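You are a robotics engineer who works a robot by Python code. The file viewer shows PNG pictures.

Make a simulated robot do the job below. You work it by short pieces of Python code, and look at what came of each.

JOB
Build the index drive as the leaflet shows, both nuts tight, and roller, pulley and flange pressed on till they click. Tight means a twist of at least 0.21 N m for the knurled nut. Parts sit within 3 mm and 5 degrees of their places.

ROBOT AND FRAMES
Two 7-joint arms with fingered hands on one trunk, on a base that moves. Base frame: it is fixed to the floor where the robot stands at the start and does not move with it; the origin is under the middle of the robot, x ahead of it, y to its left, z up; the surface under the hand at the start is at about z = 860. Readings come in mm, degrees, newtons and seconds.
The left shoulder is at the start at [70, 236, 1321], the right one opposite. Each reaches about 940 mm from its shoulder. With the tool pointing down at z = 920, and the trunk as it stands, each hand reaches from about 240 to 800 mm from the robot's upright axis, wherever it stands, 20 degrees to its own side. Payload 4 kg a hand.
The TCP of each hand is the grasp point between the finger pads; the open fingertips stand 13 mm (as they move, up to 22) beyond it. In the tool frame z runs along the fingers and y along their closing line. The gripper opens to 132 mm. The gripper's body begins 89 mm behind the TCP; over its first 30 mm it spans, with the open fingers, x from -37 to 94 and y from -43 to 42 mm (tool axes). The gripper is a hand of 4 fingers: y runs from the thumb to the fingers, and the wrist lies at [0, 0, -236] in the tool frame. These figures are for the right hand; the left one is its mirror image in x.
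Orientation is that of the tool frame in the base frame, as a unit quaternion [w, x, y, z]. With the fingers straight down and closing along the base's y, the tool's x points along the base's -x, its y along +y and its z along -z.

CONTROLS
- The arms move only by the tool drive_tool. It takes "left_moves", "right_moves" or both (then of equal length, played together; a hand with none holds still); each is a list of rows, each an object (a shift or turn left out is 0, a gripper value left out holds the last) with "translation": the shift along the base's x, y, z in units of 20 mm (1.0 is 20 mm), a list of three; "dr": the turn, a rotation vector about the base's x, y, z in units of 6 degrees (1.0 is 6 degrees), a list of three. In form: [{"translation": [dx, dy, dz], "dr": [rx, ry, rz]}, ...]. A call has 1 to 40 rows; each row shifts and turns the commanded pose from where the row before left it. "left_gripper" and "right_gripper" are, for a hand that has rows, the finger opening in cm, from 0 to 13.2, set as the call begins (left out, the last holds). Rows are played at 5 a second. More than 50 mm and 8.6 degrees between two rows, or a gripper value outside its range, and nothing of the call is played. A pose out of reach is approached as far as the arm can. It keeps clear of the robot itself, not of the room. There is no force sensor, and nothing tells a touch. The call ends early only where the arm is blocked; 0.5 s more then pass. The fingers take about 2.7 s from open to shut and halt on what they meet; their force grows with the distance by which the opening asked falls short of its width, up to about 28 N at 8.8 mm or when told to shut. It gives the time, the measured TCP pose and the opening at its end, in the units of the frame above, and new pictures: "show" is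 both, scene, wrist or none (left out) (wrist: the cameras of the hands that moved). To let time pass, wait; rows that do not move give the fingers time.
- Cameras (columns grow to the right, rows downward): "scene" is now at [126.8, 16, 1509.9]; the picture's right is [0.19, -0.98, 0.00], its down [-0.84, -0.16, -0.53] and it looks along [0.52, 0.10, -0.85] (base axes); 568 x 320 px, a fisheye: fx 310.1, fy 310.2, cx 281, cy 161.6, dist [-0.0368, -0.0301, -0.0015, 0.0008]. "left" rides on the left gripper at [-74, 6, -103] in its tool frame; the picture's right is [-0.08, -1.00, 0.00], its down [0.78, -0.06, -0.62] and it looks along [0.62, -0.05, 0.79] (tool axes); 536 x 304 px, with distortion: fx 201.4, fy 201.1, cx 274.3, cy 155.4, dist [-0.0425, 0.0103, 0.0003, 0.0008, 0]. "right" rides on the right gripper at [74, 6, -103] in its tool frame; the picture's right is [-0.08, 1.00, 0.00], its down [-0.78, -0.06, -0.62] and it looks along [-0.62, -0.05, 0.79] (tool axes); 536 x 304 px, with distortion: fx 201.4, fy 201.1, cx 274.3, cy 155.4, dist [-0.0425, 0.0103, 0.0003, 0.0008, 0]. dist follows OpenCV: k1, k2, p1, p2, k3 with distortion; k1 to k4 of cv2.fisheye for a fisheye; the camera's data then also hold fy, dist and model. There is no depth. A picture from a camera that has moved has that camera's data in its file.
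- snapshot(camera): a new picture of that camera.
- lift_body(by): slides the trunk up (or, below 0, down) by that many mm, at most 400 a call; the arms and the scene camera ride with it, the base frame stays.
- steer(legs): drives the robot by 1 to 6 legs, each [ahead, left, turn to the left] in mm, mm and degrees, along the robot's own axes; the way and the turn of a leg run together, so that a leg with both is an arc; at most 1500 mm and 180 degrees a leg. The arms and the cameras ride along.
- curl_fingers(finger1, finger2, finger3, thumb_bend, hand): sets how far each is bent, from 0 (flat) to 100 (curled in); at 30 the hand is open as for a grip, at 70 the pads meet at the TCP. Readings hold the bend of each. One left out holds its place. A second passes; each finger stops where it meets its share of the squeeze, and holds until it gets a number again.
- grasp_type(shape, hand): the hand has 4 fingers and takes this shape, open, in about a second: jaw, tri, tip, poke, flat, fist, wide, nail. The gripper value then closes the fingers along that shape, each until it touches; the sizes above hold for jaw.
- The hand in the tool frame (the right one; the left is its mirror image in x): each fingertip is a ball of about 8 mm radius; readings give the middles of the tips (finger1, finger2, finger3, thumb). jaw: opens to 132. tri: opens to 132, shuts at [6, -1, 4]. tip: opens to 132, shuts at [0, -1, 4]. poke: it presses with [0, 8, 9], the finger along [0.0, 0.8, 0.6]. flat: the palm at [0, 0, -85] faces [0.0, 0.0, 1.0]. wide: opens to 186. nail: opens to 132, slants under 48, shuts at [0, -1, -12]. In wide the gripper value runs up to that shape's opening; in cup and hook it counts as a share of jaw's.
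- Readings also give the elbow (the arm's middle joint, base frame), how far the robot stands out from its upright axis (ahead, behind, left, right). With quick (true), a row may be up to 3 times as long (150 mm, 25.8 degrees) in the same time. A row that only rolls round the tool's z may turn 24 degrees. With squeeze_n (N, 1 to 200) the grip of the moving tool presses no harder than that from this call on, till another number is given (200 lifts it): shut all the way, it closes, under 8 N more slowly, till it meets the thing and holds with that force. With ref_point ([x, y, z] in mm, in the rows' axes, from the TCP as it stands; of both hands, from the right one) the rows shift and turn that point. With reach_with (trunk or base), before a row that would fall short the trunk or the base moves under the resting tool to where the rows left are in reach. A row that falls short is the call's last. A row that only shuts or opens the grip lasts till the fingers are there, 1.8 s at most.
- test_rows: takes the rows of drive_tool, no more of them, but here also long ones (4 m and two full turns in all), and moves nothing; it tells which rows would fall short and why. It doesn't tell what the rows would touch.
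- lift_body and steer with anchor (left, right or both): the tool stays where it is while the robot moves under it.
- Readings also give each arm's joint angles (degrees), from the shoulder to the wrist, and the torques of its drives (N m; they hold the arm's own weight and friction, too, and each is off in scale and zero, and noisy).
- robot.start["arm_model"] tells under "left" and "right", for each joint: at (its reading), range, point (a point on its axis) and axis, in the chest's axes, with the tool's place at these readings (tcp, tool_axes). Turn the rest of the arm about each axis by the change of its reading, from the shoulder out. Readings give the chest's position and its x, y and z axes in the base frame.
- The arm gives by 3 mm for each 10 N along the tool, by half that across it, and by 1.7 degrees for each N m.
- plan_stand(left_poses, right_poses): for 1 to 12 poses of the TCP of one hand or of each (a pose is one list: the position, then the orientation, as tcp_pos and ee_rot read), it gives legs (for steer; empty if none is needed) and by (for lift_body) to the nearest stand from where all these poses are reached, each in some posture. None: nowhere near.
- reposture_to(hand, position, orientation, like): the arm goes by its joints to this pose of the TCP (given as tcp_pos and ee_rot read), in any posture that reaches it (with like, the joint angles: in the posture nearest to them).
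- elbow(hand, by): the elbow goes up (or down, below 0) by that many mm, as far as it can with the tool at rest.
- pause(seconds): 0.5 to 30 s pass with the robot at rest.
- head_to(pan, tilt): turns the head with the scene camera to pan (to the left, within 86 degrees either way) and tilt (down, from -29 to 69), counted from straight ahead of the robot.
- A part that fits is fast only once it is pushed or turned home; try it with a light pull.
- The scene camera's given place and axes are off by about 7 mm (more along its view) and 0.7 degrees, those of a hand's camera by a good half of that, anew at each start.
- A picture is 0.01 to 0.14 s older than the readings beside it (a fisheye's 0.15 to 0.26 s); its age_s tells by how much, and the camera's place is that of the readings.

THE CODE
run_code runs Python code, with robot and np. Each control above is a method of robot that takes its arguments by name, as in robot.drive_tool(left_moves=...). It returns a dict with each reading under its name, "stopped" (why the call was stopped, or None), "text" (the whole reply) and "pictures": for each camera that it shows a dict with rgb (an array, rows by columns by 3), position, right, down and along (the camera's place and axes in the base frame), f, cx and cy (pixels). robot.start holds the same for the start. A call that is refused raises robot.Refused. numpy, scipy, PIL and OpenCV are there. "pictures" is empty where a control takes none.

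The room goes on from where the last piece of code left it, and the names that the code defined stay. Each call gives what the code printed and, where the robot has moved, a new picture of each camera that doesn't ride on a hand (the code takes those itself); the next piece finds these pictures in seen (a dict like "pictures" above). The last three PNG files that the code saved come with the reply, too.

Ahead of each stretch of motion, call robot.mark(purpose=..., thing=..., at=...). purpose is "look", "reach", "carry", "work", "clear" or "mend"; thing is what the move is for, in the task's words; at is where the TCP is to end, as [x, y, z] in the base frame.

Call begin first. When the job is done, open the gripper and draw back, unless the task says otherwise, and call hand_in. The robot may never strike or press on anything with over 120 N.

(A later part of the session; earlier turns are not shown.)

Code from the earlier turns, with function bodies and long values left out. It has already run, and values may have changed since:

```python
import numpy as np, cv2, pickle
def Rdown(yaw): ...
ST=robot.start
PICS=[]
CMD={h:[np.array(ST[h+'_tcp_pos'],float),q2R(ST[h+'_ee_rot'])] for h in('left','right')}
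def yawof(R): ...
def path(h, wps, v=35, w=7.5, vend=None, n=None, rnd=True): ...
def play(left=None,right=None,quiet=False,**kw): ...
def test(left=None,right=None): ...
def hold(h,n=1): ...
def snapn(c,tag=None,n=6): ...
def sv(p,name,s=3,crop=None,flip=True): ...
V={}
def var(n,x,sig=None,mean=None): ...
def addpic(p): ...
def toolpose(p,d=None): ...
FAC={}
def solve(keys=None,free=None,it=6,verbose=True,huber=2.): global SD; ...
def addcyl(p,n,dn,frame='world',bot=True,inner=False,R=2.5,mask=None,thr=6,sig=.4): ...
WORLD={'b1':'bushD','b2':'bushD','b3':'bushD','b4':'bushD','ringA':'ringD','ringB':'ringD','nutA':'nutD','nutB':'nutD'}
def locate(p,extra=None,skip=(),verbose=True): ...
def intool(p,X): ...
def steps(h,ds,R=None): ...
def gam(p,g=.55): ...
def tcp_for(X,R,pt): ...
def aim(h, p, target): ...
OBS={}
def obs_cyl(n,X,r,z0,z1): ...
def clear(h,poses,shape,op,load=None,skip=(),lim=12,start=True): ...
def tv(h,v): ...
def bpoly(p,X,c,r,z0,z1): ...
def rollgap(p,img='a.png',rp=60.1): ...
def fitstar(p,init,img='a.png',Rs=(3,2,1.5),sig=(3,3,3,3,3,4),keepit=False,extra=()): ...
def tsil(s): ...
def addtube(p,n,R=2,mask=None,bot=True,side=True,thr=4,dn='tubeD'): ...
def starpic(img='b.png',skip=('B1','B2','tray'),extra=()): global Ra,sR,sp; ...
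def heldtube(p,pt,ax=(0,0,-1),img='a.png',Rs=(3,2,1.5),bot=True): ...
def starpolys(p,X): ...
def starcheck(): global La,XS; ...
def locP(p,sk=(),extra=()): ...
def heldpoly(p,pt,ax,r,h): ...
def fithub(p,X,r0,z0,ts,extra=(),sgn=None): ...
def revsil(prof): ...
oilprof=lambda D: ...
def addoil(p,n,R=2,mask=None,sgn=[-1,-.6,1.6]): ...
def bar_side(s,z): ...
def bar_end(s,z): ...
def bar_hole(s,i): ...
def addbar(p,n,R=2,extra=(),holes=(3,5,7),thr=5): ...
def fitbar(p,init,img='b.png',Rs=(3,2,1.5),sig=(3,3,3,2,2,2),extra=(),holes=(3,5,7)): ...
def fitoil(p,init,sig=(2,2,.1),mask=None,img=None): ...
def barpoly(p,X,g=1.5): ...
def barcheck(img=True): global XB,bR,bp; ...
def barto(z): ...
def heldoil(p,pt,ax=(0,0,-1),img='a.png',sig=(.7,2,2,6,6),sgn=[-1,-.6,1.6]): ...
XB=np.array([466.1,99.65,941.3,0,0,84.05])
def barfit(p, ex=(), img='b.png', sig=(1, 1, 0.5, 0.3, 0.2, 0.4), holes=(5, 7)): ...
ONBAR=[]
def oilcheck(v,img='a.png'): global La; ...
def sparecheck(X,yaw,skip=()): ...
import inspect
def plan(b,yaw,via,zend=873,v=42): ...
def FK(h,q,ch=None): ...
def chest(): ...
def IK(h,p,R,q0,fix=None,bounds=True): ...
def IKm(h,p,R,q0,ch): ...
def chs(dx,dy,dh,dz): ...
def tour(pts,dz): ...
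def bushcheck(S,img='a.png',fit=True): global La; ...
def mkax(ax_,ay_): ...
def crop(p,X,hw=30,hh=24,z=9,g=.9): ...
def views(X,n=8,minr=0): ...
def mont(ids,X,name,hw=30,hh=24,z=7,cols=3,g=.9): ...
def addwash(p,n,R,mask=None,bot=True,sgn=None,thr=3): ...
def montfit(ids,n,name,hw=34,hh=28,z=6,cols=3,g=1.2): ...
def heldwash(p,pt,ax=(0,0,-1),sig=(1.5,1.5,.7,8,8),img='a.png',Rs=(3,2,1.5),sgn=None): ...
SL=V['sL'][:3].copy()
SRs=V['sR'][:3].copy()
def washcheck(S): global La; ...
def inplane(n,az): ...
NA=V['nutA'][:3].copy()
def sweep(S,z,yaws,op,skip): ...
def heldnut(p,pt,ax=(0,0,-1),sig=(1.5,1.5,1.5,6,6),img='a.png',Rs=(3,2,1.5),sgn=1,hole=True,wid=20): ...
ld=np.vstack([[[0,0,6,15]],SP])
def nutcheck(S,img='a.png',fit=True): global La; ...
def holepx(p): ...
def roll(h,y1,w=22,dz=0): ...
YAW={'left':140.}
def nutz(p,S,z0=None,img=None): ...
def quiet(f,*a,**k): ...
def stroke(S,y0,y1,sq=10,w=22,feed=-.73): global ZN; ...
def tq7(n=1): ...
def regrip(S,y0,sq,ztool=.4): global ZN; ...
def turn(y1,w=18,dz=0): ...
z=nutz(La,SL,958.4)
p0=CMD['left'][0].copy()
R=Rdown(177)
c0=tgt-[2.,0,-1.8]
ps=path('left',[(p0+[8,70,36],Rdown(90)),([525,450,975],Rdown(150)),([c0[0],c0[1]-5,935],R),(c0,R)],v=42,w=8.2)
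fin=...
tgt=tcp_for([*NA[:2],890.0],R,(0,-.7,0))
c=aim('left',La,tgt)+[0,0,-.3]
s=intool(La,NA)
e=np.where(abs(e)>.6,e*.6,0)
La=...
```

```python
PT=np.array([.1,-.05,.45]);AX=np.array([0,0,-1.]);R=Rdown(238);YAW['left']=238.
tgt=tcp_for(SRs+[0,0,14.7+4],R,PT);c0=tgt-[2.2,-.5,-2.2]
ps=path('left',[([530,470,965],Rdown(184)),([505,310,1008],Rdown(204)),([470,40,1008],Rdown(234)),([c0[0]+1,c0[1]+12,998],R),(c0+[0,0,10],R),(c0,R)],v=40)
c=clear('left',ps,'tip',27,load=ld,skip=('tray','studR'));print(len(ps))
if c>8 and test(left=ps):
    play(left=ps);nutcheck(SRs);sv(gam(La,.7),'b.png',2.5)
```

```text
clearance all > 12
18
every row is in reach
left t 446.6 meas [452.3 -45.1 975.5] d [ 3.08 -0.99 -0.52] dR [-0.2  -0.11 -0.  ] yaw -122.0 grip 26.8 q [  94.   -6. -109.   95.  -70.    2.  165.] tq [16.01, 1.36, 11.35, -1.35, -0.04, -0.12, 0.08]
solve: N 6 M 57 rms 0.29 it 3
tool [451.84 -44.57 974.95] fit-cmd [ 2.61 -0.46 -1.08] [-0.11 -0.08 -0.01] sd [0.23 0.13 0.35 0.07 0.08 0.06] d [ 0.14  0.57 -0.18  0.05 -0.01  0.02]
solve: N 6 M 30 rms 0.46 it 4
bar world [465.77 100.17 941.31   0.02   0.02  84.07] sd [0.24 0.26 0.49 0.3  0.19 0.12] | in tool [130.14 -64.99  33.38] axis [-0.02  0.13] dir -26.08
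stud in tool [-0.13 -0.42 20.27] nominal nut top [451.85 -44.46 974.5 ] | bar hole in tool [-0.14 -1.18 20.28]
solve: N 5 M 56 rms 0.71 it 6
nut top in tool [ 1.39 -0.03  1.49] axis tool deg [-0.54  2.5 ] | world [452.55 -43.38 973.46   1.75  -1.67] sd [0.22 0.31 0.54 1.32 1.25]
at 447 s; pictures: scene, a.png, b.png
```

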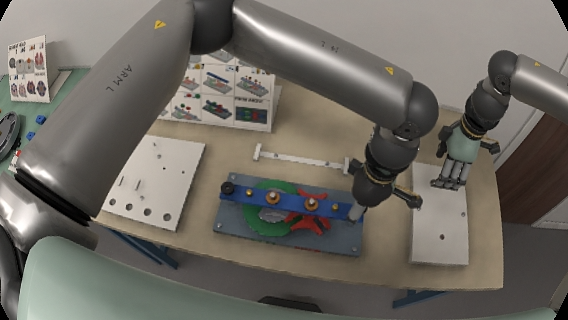

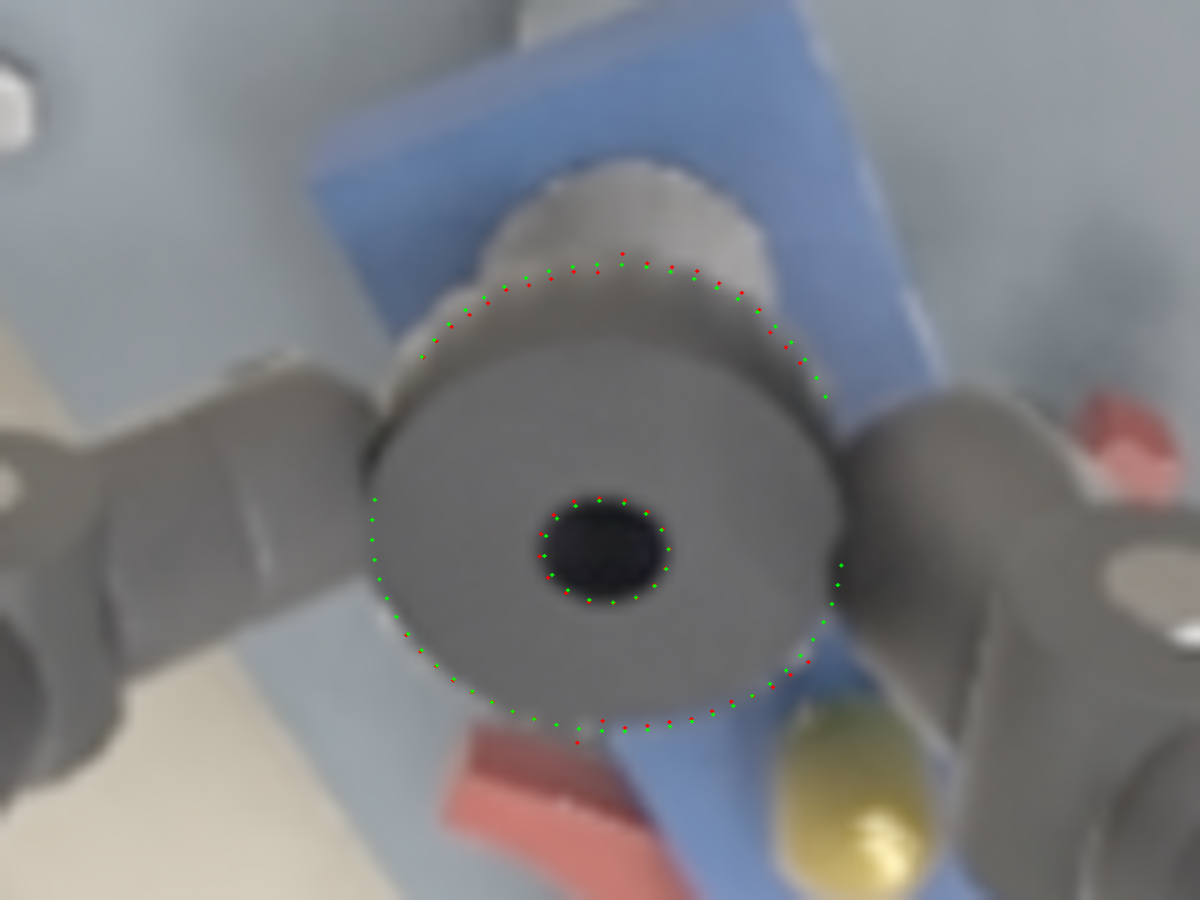

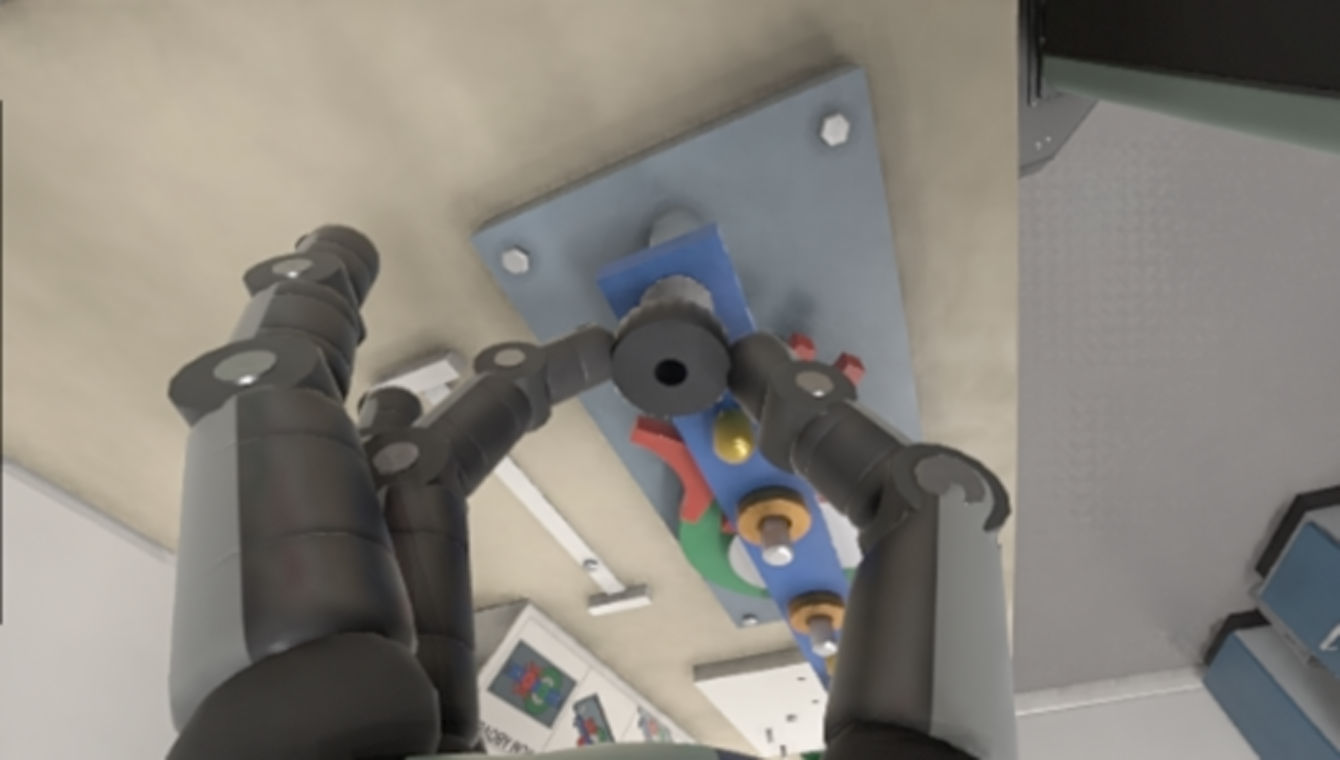

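```python
h0=holepx(La)
play(left=steps('left',[tv('left',[-.2,-.5,2]),-2,-1.5]))
nutcheck(SRs,fit=False);s=intool(La,SRs);e=(s-PT)[:2];print(e,holepx(La)-h0)
if np.linalg.norm(e)<1.0:
    d=toolpose(La)[0][2]-.45-964.5;e=np.where(abs(e)>.3,e*.6,0)
    play(left=steps('left',[tv('left',[e[0],e[1],d*.25]),-d*.3,-d*.25,-d*.2]))
    nutcheck(SRs,fit=False);print(holepx(La)-h0,nutz(La,SRs,964.5))
```

```text
left t 447.5 meas [450.3 -43.4 968.4] d [ 1.61  0.61 -2.12] dR [-0.2  -0.11 -0.  ] yaw -122.0 grip 26.8 q [  94.   -7. -110.   95.  -70.    2.  165.] tq [15.73, 0.68, 11.37, -1.26, -0.06, -0.16, 0.11]
solve: N 6 M 56 rms 0.23 it 3
tool [451.22 -44.24 969.28] fit-cmd [ 2.53 -0.23 -1.25] [-0.08 -0.04  0.02] sd [0.22 0.12 0.34 0.07 0.08 0.06] d [ 0.77  0.44  0.49  0.03 -0.04 -0.01]
solve: N 6 M 31 rms 0.56 it 4
bar world [465.87 100.11 941.33   0.02   0.03  84.02] sd [0.25 0.27 0.48 0.3  0.19 0.12] | in tool [130.23 -64.06  27.76] axis [-0.01  0.07] dir -26.0
stud in tool [-0.09  0.3  14.6 ] nominal nut top [451.23 -44.13 968.83] | bar hole in tool [-0.14 -0.45 14.56]
[-0.19  0.35] [-0.01 -0.02]
left t 448.7 meas [451.5 -44.3 963.8] d [ 2.63 -0.18 -2.4 ] dR [-0.2  -0.11 -0.  ] yaw -122.0 grip 26.6 q [  93.   -7. -110.   94.  -69.    2.  164.] tq [16.28, 0.74, 11.61, -0.72, -0.29, -0.08, 0.17]
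solve: N 6 M 54 rms 0.19 it 2
tool [451.11 -44.58 963.9 ] fit-cmd [ 2.24 -0.46 -2.3 ] [-0.11 -0.06  0.  ] sd [0.23 0.12 0.34 0.07 0.09 0.06] d [-0.25 -0.19  0.11  0.02  0.   -0.02]
solve: N 6 M 34 rms 0.38 it 3
bar world [465.73 100.24 941.34   0.01   0.06  84.05] sd [0.26 0.28 0.48 0.3  0.19 0.12] | in tool [130.6  -64.38  22.29] axis [-0.01  0.09] dir -26.05
stud in tool [0.26 0.21 9.23] nominal nut top [451.12 -44.47 963.45] | bar hole in tool [ 0.28 -0.67  9.12]
[0.08 0.22] 963.6
at 449 s; pictures: scene
```

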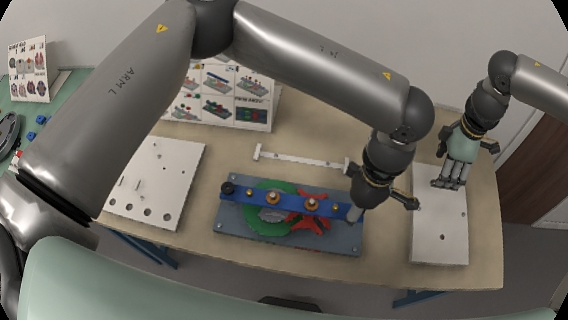

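```python
robot.mark(purpose='work',thing='right knurled nut',at=[451.4,-44.5,958.])
play(left=steps('left',[-.7])+[(p-[0,0,.7],R_) for p,R_ in roll('left',27,w=18,dz=-.7)])
quiet(nutcheck,SRs,fit=False);print(nutz(La,SRs,963.),intool(La,SRs),holepx(La)-h0);sv(gam(La,.6),'b.png',9,(205,85,335,185))
```

```text
left t 452.0 meas [452.5 -43.5 962.3] d [ 3.63  0.62 -2.5 ] dR [0.11 0.03 0.18] yaw 27.2 grip 26.8 q [ 103.  -12. -121.   96.  -55.    9.  -40.] tq [14.85, 2.91, 8.93, -0.99, -0.52, 0.38, 0.14]
963.1 [ 0.19 -0.36  8.13] [1.08 0.44]
at 452 s; pictures: scene, b.png
```

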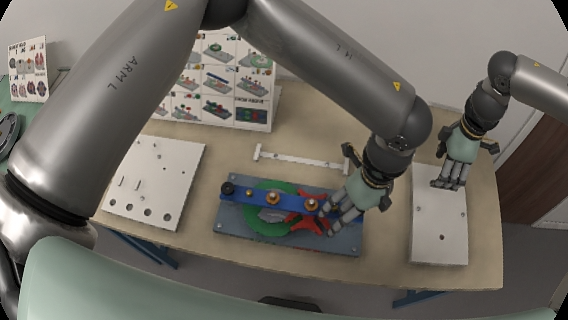

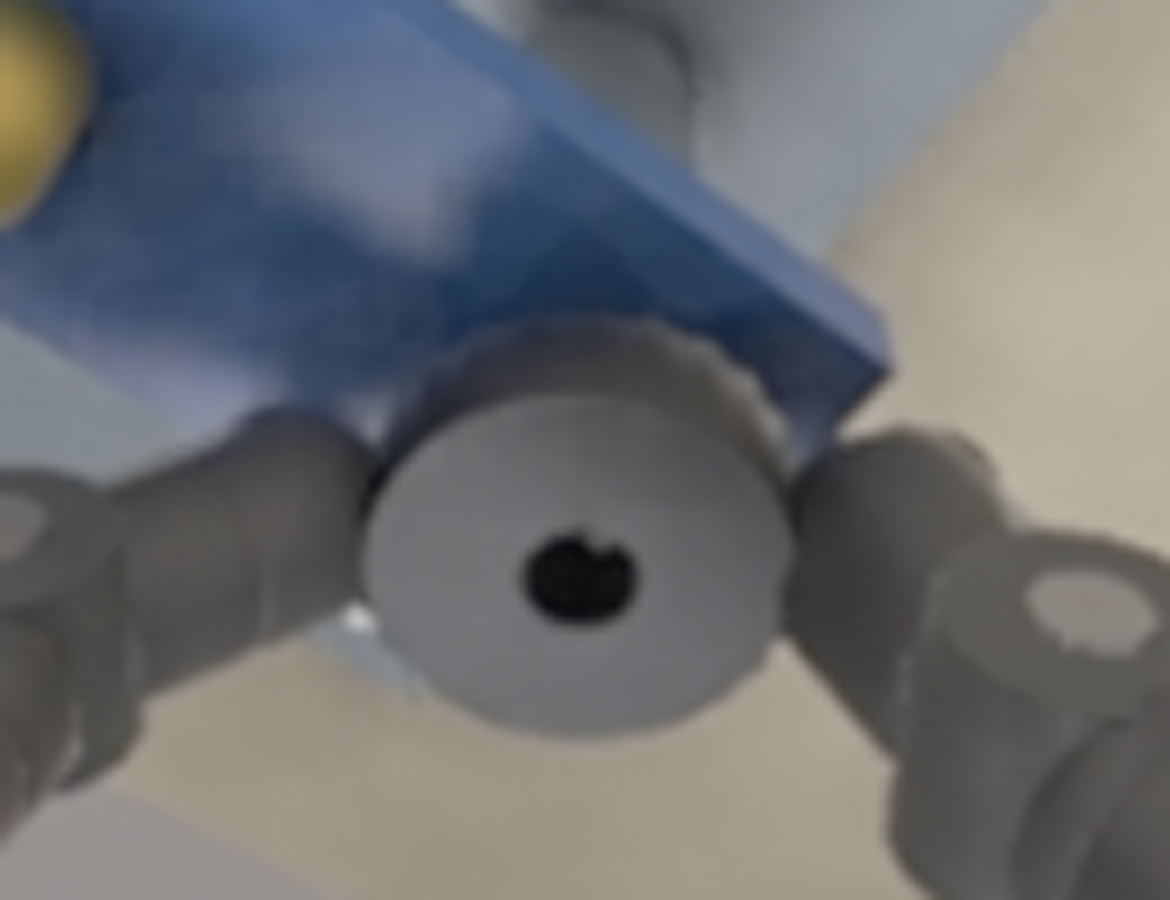

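```python
src=inspect.getsource(stroke).replace('[.1,-.3,-.3]','[.1,-.2,.2]');exec(src)
ZN=962.9
for k in range(6):
    z,z2,tq,st=stroke(SRs,239,27,feed=-.65)
    if st or tq<.06 or z<959.2: break
    if k==1 and z>962.8: break
sv(gam(La,.6),'b.png',9,(205,85,335,185))
```

```text
t 460 before: z 962.93 in tool [0.26 0.45 0.15] tq7 0.18 | after: z 962.32 grip 24.8 yaw 26.9 tq [16.21, 3.98, 9.59, -3.51, -0.17, -0.48, 0.11] [[-0.8, 21.0, 5.0], [0.1, -21.8, 4.4]]
t 468 before: z 962.06 in tool [-0.3  -0.5  -0.01] tq7 0.13 | after: z 961.53 grip 25.4 yaw 26.8 tq [15.29, 3.45, 7.98, -2.24, -0.55, 0.42, 0.1] [[0.1, 20.5, 4.8], [0.8, -22.0, 3.7]]
t 476 before: z 961.27 in tool [ 0.56 -0.18 -0.68] tq7 0.08 | after: z 960.88 grip 25.7 yaw 27.0 tq [15.77, 3.79, 9.78, -2.44, -0.33, 0.03, 0.16] [[-0.4, 20.7, 5.0], [-0.5, -23.2, 3.6]]
t 484 before: z 960.57 in tool [-0.51  0.26 -0.97] tq7 0.11 | after: z 960.33 grip 25.8 yaw 26.9 tq [15.59, 3.3, 10.8, -2.6, 0.11, -0.03, 0.12] [[-0.2, 21.5, 4.9], [-0.1, -23.2, 3.5]]
t 492 before: z 959.78 in tool [0.72 0.15 0.8 ] tq7 0.11 | after: z 959.47 grip 25.0 yaw 26.8 tq [15.14, 3.29, 9.05, -1.44, -0.17, 0.44, 0.09] [[-0.2, 20.5, 4.5], [0.7, -23.4, 3.5]]
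t 500 before: z 958.99 in tool [ 0.21 -0.74 -0.62] tq7 0.13 | after: z 958.71 grip 26.5 yaw 27.1 tq [15.04, 2.28, 10.09, -3.24, 0.02, -0.19, 0.12] [[0.5, 20.4, 5.0], [-0.8, -21.3, 3.3]]
at 500 s; pictures: scene, b.png
```

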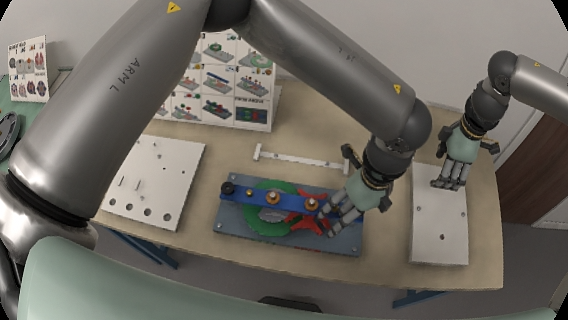

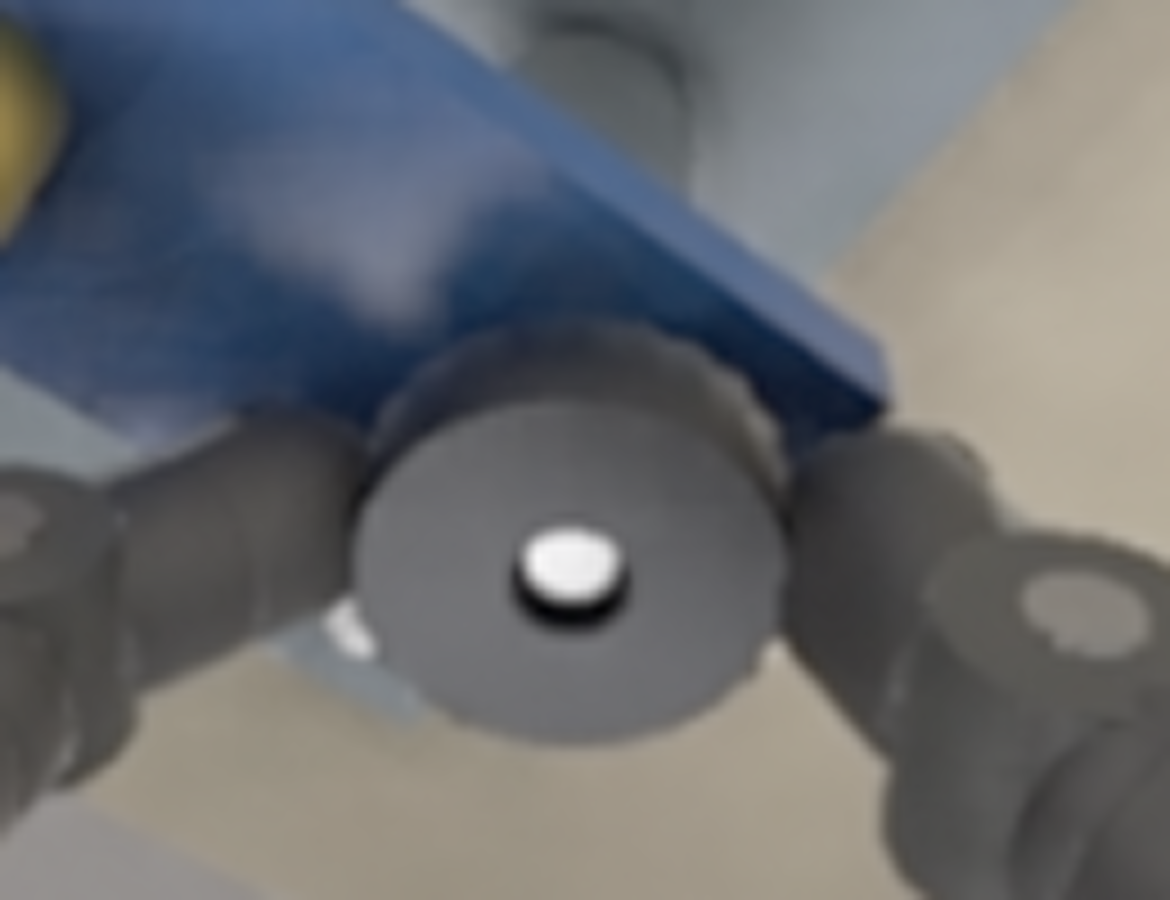

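```python
ZN=958.3;regrip(SRs,200,200,ztool=-.2)
play(left=hold('left',4),quiet=True);print('gripped',ST['left_grip_width'],ST['left_joint torques'])
y=200;hist=[]
while y>40:
    tw=.13-hist[-1] if hist else 0
    y-=(15 if tw<.06 else 10 if tw<.18 else 6)
    tq=turn(y,w=9);hist.append(tq);tw=.13-tq
    if tw>.06:
        quiet(nutcheck,SRs,fit=False);s=intool(La,[SRs[0],SRs[1],958.2]);print('   twist %.2f seen lag %.2f'%(tw,(yawof(toolpose(La)[1])-y+180)%360-180),s)
        if abs(s[0])>2: print('slipped');break
    if tw>=.29 or (len(hist)>1 and tq-min(hist)>.12): break
quiet(nutcheck,SRs,fit=False);print(nutz(La,SRs,958.2));sv(gam(La,.6),'b.png',9,(205,85,335,185))
```

```text
open: z 958.56 in tool [ 1.23  0.68 -0.38] tq7 0.13
gripped 26.2 [16.26, 0.22, 11.78, -1.14, -0.15, -0.01, 0.06]
yaw cmd 185 meas -174.7 grip 26.2 tq [17.09, 1.03, 11.53, -2.9, 0.03, -0.74, 0.0] [[0.2, 20.1, 4.2], [-0.2, -21.9, 2.6]] None
   twist 0.13 seen lag 0.24 [ 0.89 -0.13 -0.79]
yaw cmd 175 meas 175.5 grip 26.2 tq [17.14, 0.85, 11.35, -2.85, 0.1, -0.62, 0.02] [[0.2, 20.1, 4.2], [-0.2, -21.9, 2.6]] None
   twist 0.11 seen lag 0.38 [ 0.66 -0.11 -0.65]
yaw cmd 165 meas 165.4 grip 26.2 tq [18.0, 1.55, 11.4, -3.77, -0.05, -0.7, -0.01] [[0.3, 21.0, 4.9], [-0.2, -21.9, 2.6]] None
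   twist 0.14 seen lag 0.47 [-0.   -0.04 -0.79]
yaw cmd 155 meas 155.5 grip 26.3 tq [17.23, 2.47, 10.87, -3.77, -0.03, -0.67, -0.02] [[0.3, 21.0, 4.9], [-0.2, -21.9, 2.6]] None
   twist 0.15 seen lag 0.60 [ 0.06  0.07 -0.65]
yaw cmd 145 meas 145.2 grip 25.8 tq [17.68, 3.0, 12.01, -5.28, 0.39, -1.51, 0.01] [[-0.2, 20.0, 5.2], [-0.2, -21.9, 2.6]] None
   twist 0.12 seen lag 0.23 [ 2.92  0.13 -0.41]
slipped
958.8
at 511 s; pictures: scene, b.png
```

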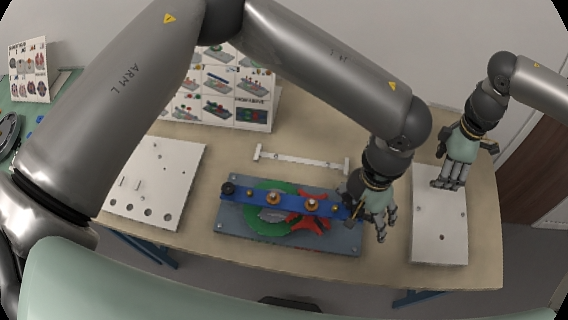

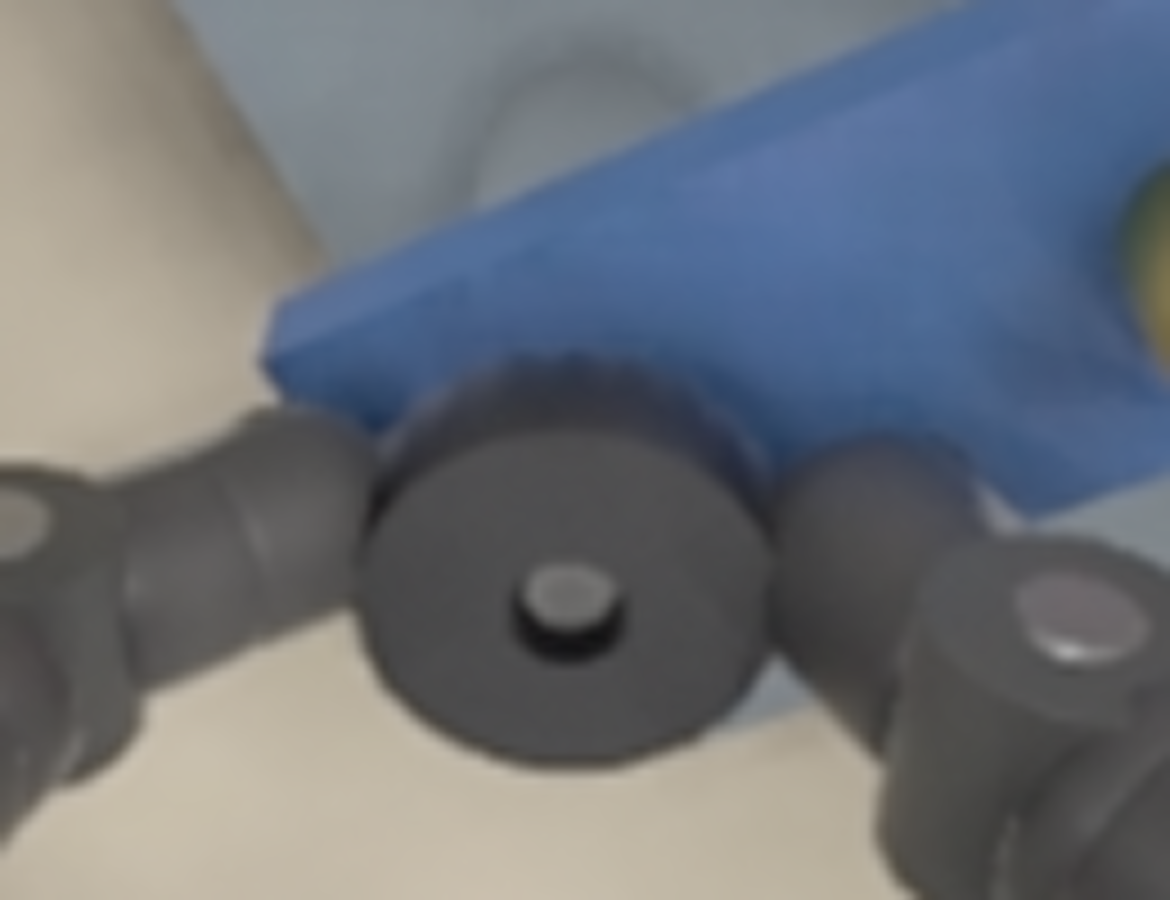

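```python
def recentre(S,zt=-.8,tol=.45,maxn=2):
    for k in range(maxn+1):
        quiet(nutcheck,S,fit=False);z=nutz(La,S,958.3);s=intool(La,[S[0],S[1],958.3]);print('open: z %.2f in tool'%z,s,'tq',ST['left_joint torques'],'lag %.2f'%((yawof(toolpose(La)[1])-YAW['left']+180)%360-180))
        e=s-np.array([0,-.3,zt])
        if k==maxn or (abs(e[0])<tol and abs(e[1])<.7 and abs(e[2])<.8): break
        play(left=steps('left',[tv('left',np.where(abs(e)>.3,e*.6,0))]),quiet=True)
def tighten(S,goal=.28,n=10,d0=5):
    hist=[]
    for k in range(n):
        y=YAW['left']-(d0 if not hist or hist[-1]<.22 else 3);tq=turn(y,w=6);tw=.13-tq;hist.append(tw)
        quiet(nutcheck,S,fit=False);s=intool(La,[S[0],S[1],958.2]);print('   twist %.2f seen lag %.2f'%(tw,(yawof(toolpose(La)[1])-y+180)%360-180),s)
        if abs(s[0])>2 or max(hist)-tw>.12: print('slipped');break
        if tw>=goal: break
play(left=hold('left',1),left_gripper=3.6,quiet=True)
recentre(SRs)
play(left=hold('left',7),left_gripper=0,squeeze_n=200,quiet=True);print('gripped',ST['left_grip_width'],ST['left_joint torques'])
tighten(SRs);sv(gam(La,.6),'b.png',9,(205,85,335,185))
```

```text
open: z 958.90 in tool [-0.79  0.29  0.1 ] tq [15.43, 2.3, 10.4, -1.97, -0.05, -0.03, 0.15] lag 0.07
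open: z 958.76 in tool [-0.9   0.08 -1.  ] tq [15.52, 1.69, 10.59, -1.94, -0.07, -0.02, 0.15] lag 0.19
open: z 958.77 in tool [ 0.37 -0.81 -0.11] tq [15.04, 1.31, 10.57, -2.02, -0.12, 0.01, 0.14] lag 0.13
gripped 28.9 [16.23, 1.52, 12.6, -3.11, 0.41, -0.31, 0.18]
yaw cmd 140 meas 140.4 grip 28.8 tq [15.86, 2.5, 11.34, -1.97, 0.19, 0.01, 0.12] [[0.4, 19.4, 3.4], [0.3, -22.5, 3.2]] None
   twist 0.01 seen lag 0.35 [ 0.02 -0.31 -0.87]
yaw cmd 135 meas 135.3 grip 28.5 tq [15.46, 1.87, 10.66, -1.14, 0.17, 0.39, 0.05] [[0.4, 19.4, 3.4], [0.3, -22.5, 3.2]] None
   twist 0.08 seen lag 0.39 [-0.16 -0.45 -1.64]
yaw cmd 130 meas 130.6 grip 28.5 tq [15.84, 1.83, 12.55, -1.35, 0.22, 0.25, 0.02] [[0.4, 19.4, 3.4], [0.3, -22.5, 3.2]] None
   twist 0.11 seen lag 0.52 [ 0.73 -0.71 -0.67]
yaw cmd 125 meas 125.7 grip 28.6 tq [16.37, 1.29, 11.63, -2.65, 0.29, 0.08, -0.1] [[0.4, 19.4, 3.4], [0.3, -22.5, 3.2]] None
   twist 0.23 seen lag 0.80 [ 0.76 -0.5  -0.38]
yaw cmd 122 meas 122.8 grip 28.6 tq [16.47, 1.57, 12.13, -2.38, 0.31, 0.04, -0.13] [[0.4, 19.4, 3.4], [0.3, -22.5, 3.2]] None
   twist 0.26 seen lag 0.82 [ 0.63 -0.96 -0.42]
yaw cmd 119 meas 120.0 grip 28.6 tq [16.51, 1.23, 11.47, -2.76, 0.32, 0.06, -0.13] [[0.4, 19.4, 3.4], [0.3, -22.5, 3.2]] None
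   twist 0.26 seen lag 0.99 [ 0.68 -0.6  -0.11]
yaw cmd 116 meas 117.0 grip 28.6 tq [15.07, 1.1, 10.84, -2.62, 0.29, -0.13, -0.17] [[0.4, 19.4, 3.4], [0.3, -22.5, 3.2]] None
   twist 0.30 seen lag 0.99 [ 0.41 -0.49 -0.44]
at 521 s; pictures: scene, b.png
```

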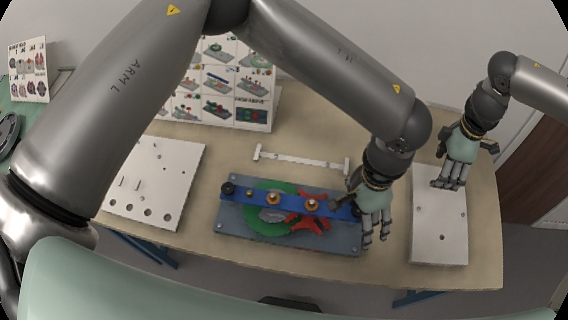

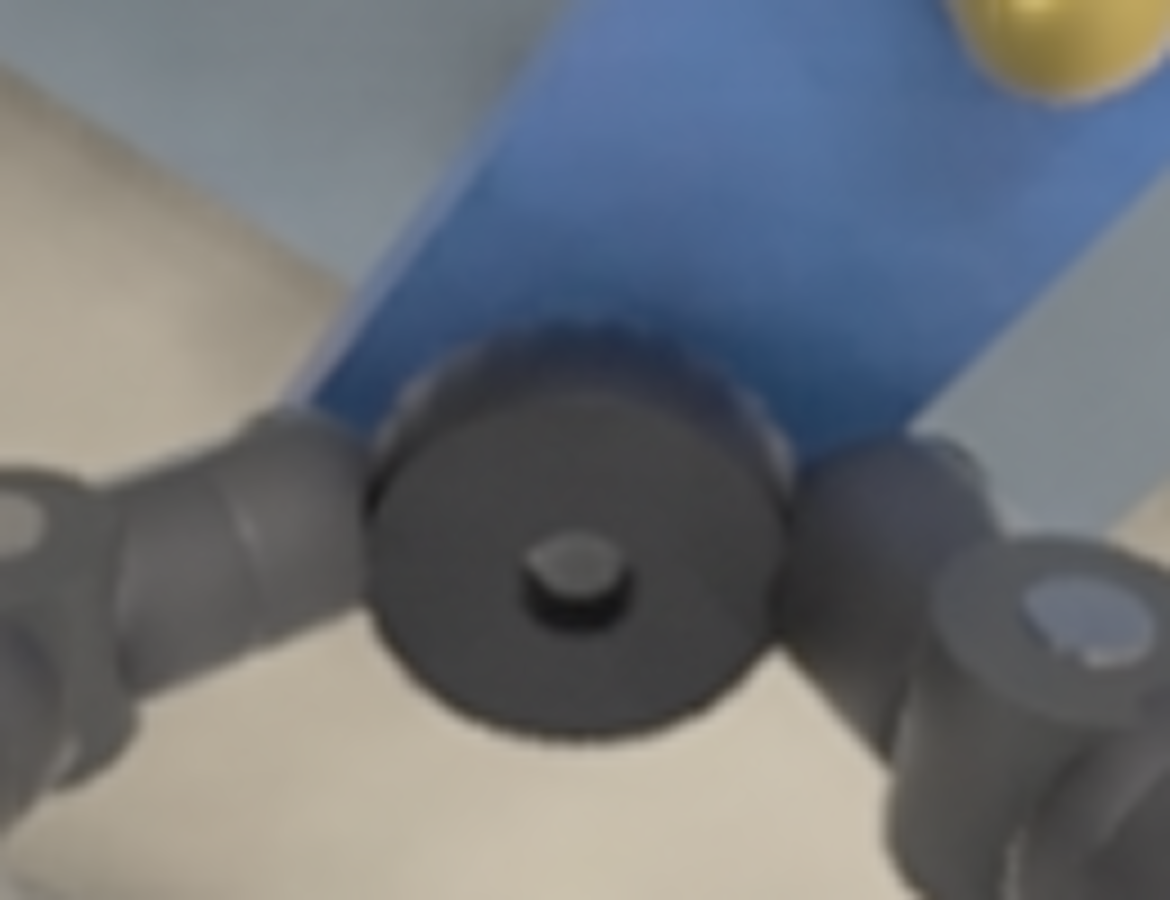

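```python
tighten(SRs,goal=.33,n=1,d0=4)
```

```text
yaw cmd 112 meas 113.0 grip 28.6 tq [15.75, 0.69, 11.83, -1.43, 0.46, 0.49, -0.16] [[0.4, 19.4, 3.4], [0.3, -22.5, 3.2]] None
   twist 0.29 seen lag 0.95 [ 0.47 -0.66 -0.17]
at 522 s; pictures: scene
```

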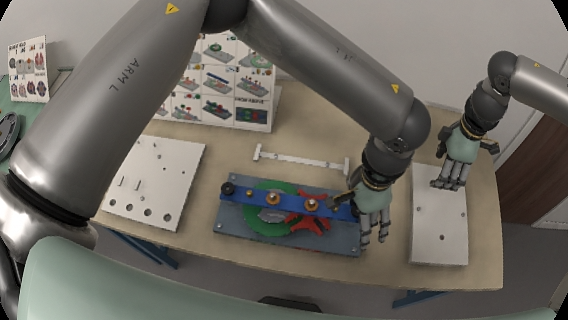

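```python
obs_cyl('nutR',SRs,15,941,958.6);ONBAR.append(lambda p:bpoly(p,XB,[-145,0],16.5,0,18))
robot.mark(purpose='clear',thing='right knurled nut',at=[450.,-44.,1000.])
play(left=hold('left',1),left_gripper=4.4)
quiet(nutcheck,SRs,fit=False);print('nut top',nutz(La,SRs,958.3))
vis=[p for p in PICS if p['cam']=='left' and 'd%d'%p['id'] in V]
for n in('red','green'): print(n,[(v[0],v[1],v[3]) for v in views(V[n],22)])
```

```text
left t 524.1 meas [449.8 -43.6 958.6] d [ 0.92  0.93 -3.12] dR [-0.1  -0.35  0.02] yaw 112.0 grip 43.4 q [ 103.  -12. -122.   96.  -55.    8.   45.] tq [14.98, 2.7, 9.87, -3.24, -0.15, -0.11, 0.17]
nut top 958.72
red [(153, 155, [444.0, 137.0]), (167, 154, [423.0, 118.0]), (170, 212, [476.0, 83.0]), (172, 173, [386.0, 180.0]), (172, 174, [384.0, 181.0]), (173, 175, [385.0, 180.0]), (177, 156, [415.0, 110.0]), (183, 172, [376.0, 170.0]), (183, 211, [455.0, 76.0]), (191, 176, [373.0, 149.0]), (192, 213, [444.0, 72.0]), (302, 14, [502.0, 89.0]), (335, 16, [517.0, 176.0]), (337, 21, [511.0, 174.0]), (353, 27, [370.0, 289.0]), (354, 28, [370.0, 289.0]), (354, 29, [369.0, 289.0]), (357, 25, [369.0, 283.0]), (363, 31, [363.0, 266.0]), (363, 32, [362.0, 266.0]), (363, 33, [363.0, 266.0]), (447, 5, [203.0, 96.0])]
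green [(163, 164, [493.0, 118.0]), (164, 165, [498.0, 117.0]), (170, 163, [478.0, 110.0]), (180, 166, [458.0, 97.0]), (226, 212, [396.0, 210.0]), (237, 211, [388.0, 197.0]), (245, 213, [384.0, 189.0]), (256, 155, [484.0, 221.0]), (263, 154, [466.0, 201.0]), (270, 173, [323.0, 214.0]), (271, 156, [458.0, 191.0]), (271, 174, [322.0, 215.0]), (272, 175, [323.0, 214.0]), (273, 137, [521.0, 215.0]), (282, 136, [498.0, 192.0]), (282, 172, [320.0, 207.0]), (285, 138, [494.0, 189.0]), (286, 176, [320.0, 192.0]), (312, 12, [438.0, 99.0]), (351, 14, [443.0, 177.0]), (393, 19, [475.0, 260.0]), (394, 20, [474.0, 259.0])]
at 524 s; pictures: scene
```

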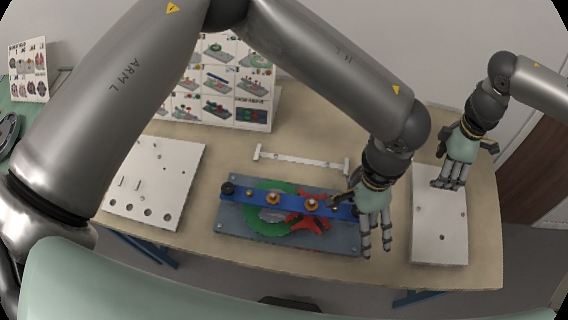

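```python
mont([155,154,212,173,172,176],V['red']-[0,0,8],'a.png',hw=66,hh=56,z=4,g=.7)
mont([164,163,166,154,173,176],V['green']-[0,0,8],'b.png',hw=66,hh=56,z=4,g=.7)
def getim(p,g=1.):
    x=gam(p,g);return x['rgb'] if isinstance(x,dict) else x
a=np.rot90(getim(PICS[184])[150:260,390:536],2);b=np.rot90(getim(PICS[212])[220:304,0:300],2)
a=cv2.resize(np.ascontiguousarray(a).astype(np.float32),None,fx=7,fy=7,interpolation=cv2.INTER_CUBIC);b=cv2.resize(np.ascontiguousarray(b).astype(np.float32),(a.shape[1],int(84*a.shape[1]/300)),interpolation=cv2.INTER_CUBIC)
sv(np.vstack([a,b]),'c.png',1)
```

```text
at 524 s; pictures: a.png, b.png, c.png
```

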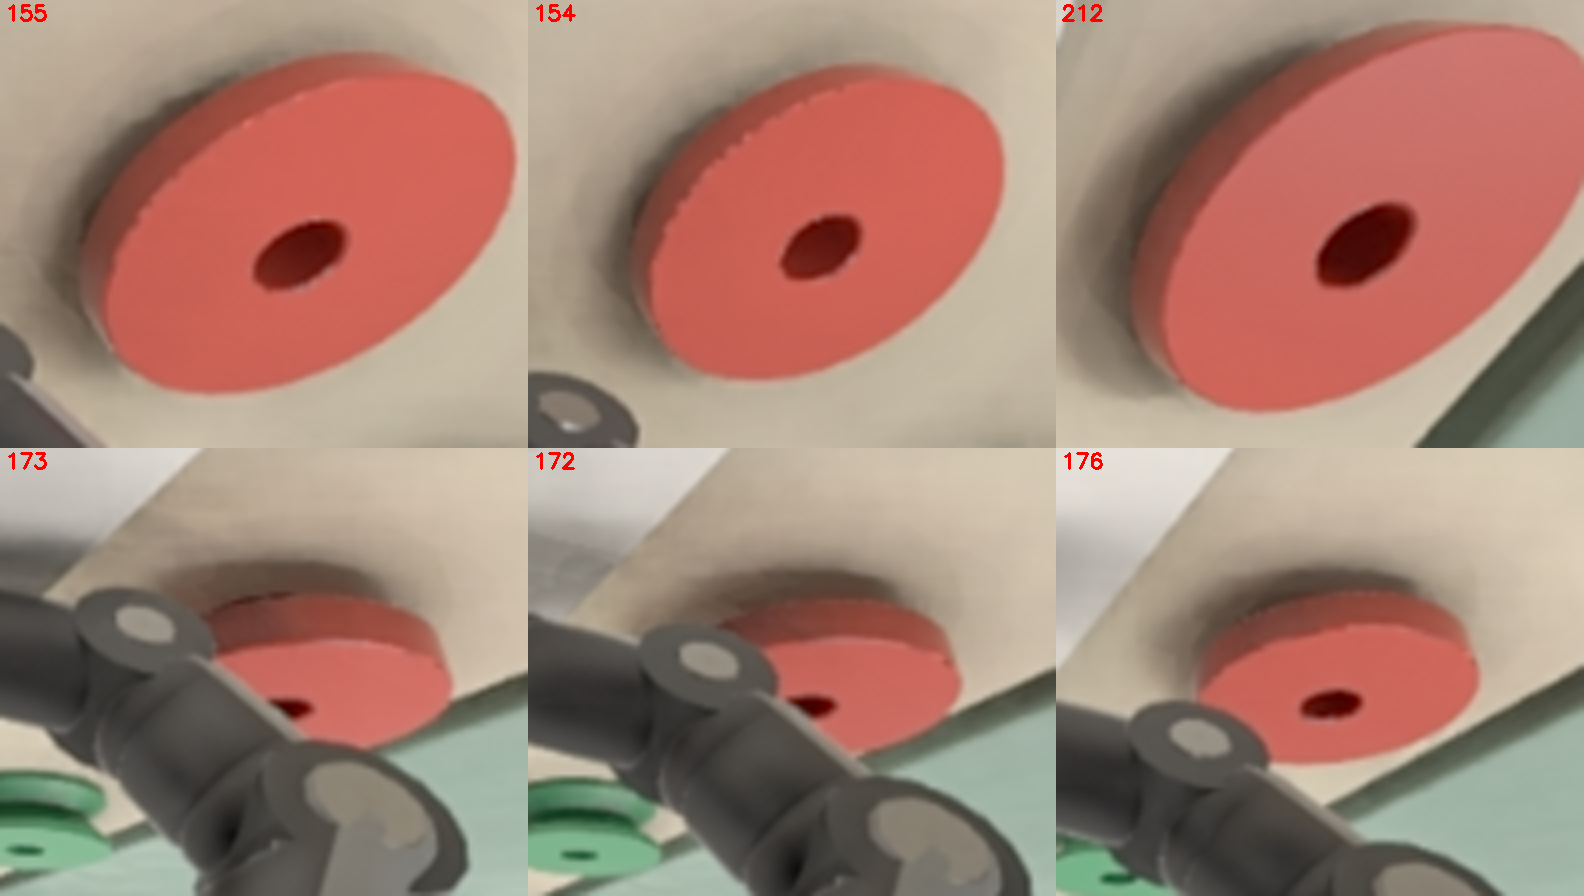

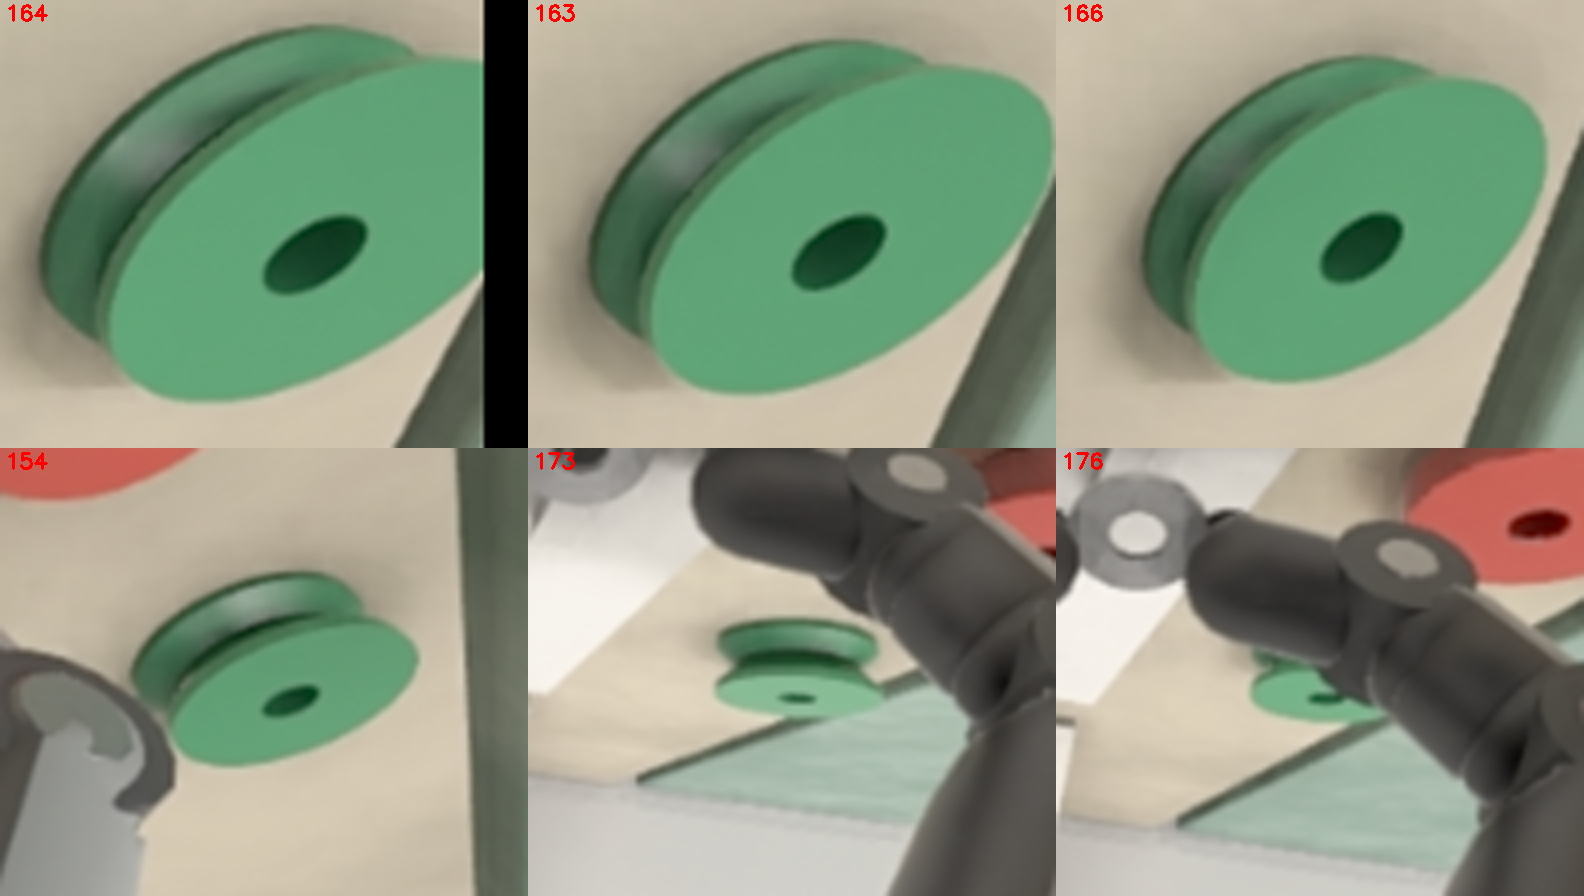

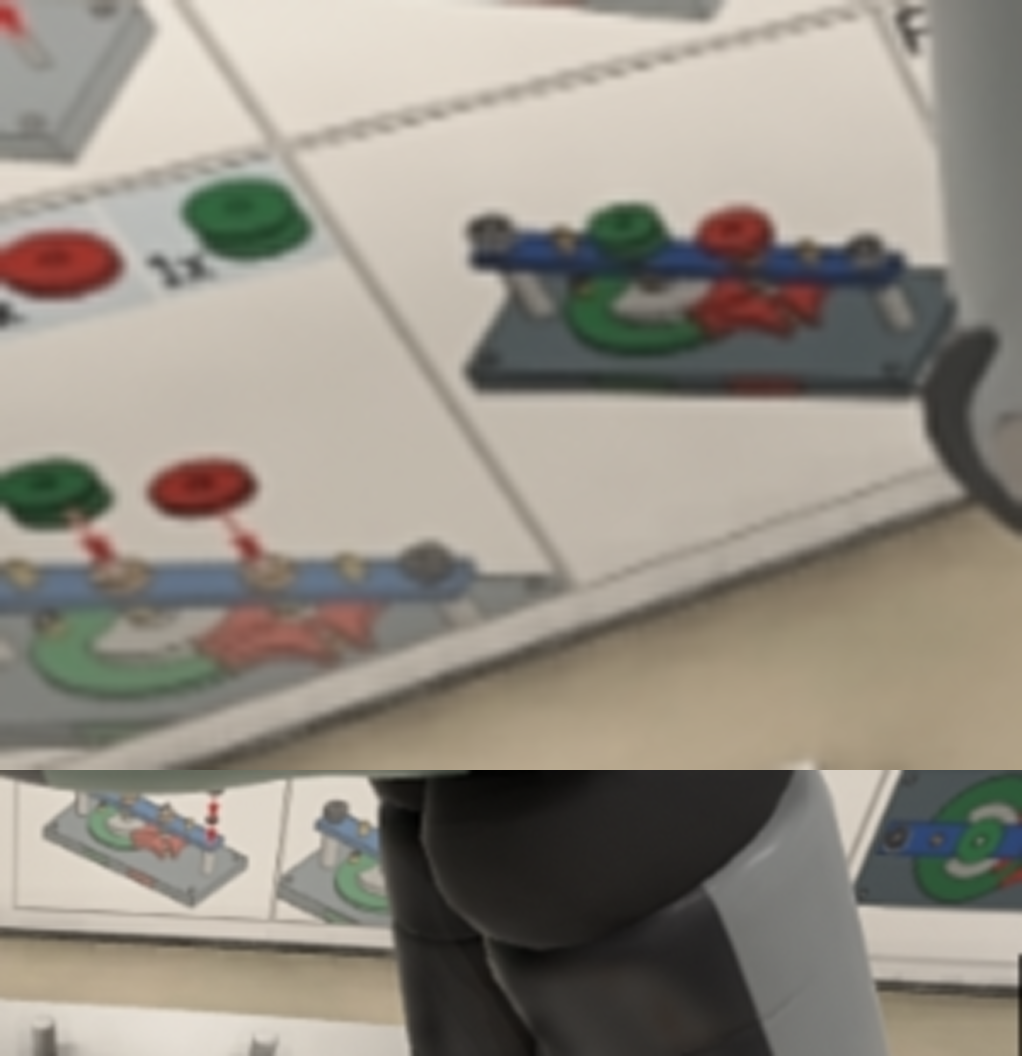

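```python
var('rD',[27.5,9.,6.],[2,2,1]);var('gD',[24.5,18.,6.],[2,1,1]);var('rX',[503.5,668.7,877.5],[2,2,1]);var('gX',[623.3,668,877.6],[2,2,1])
def chroma(p,kind):
    q=dict(p);x=p['rgb'];v=(x[...,0]-x[...,1]*.5-x[...,2]*.5) if kind=='r' else (x[...,1]-x[...,0]);q['rgb']=np.repeat((128-v)[...,None],3,2);return q
for R_ in(4,2.5,1.5):
    for i in(155,154,156,212,211,213): addcyl(PICS[i],'rX','rD',R=R_,inner=True,thr=4,mask=lambda uv:(uv[:,0]<531)&(uv[:,0]>4))
    solve([k for k in FAC if 'rX' in FAC[k][0]],free={'rX','rD'})
    for i in(164,163,166,154,155,156): addcyl(PICS[i],'gX','gD',R=R_,inner=True,thr=4,mask=lambda uv:(uv[:,0]<531)&(uv[:,0]>4))
    solve([k for k in FAC if 'gX' in FAC[k][0]],free={'gX','gD'})
print(V['rX'],V['rD'],V['gX'],V['gD'])
montfit([155,154,212,211,213,156],'rX','a.png',hw=66,hh=56,z=4,g=.7);montfit([164,163,166,154,155,156],'gX','b.png',hw=66,hh=56,z=4,g=.7)
```

```text
solve: N 6 M 349 rms 0.74 it 6
solve: N 6 M 351 rms 0.75 it 5
solve: N 6 M 353 rms 0.73 it 6
solve: N 6 M 349 rms 0.73 it 5
solve: N 6 M 351 rms 0.71 it 6
solve: N 6 M 349 rms 0.73 it 5
[503.27 668.56 877.01] [27.75  8.25  6.24] [623.75 668.49 877.06] [25.91 18.05  6.07]
at 524 s; pictures: a.png, b.png
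```

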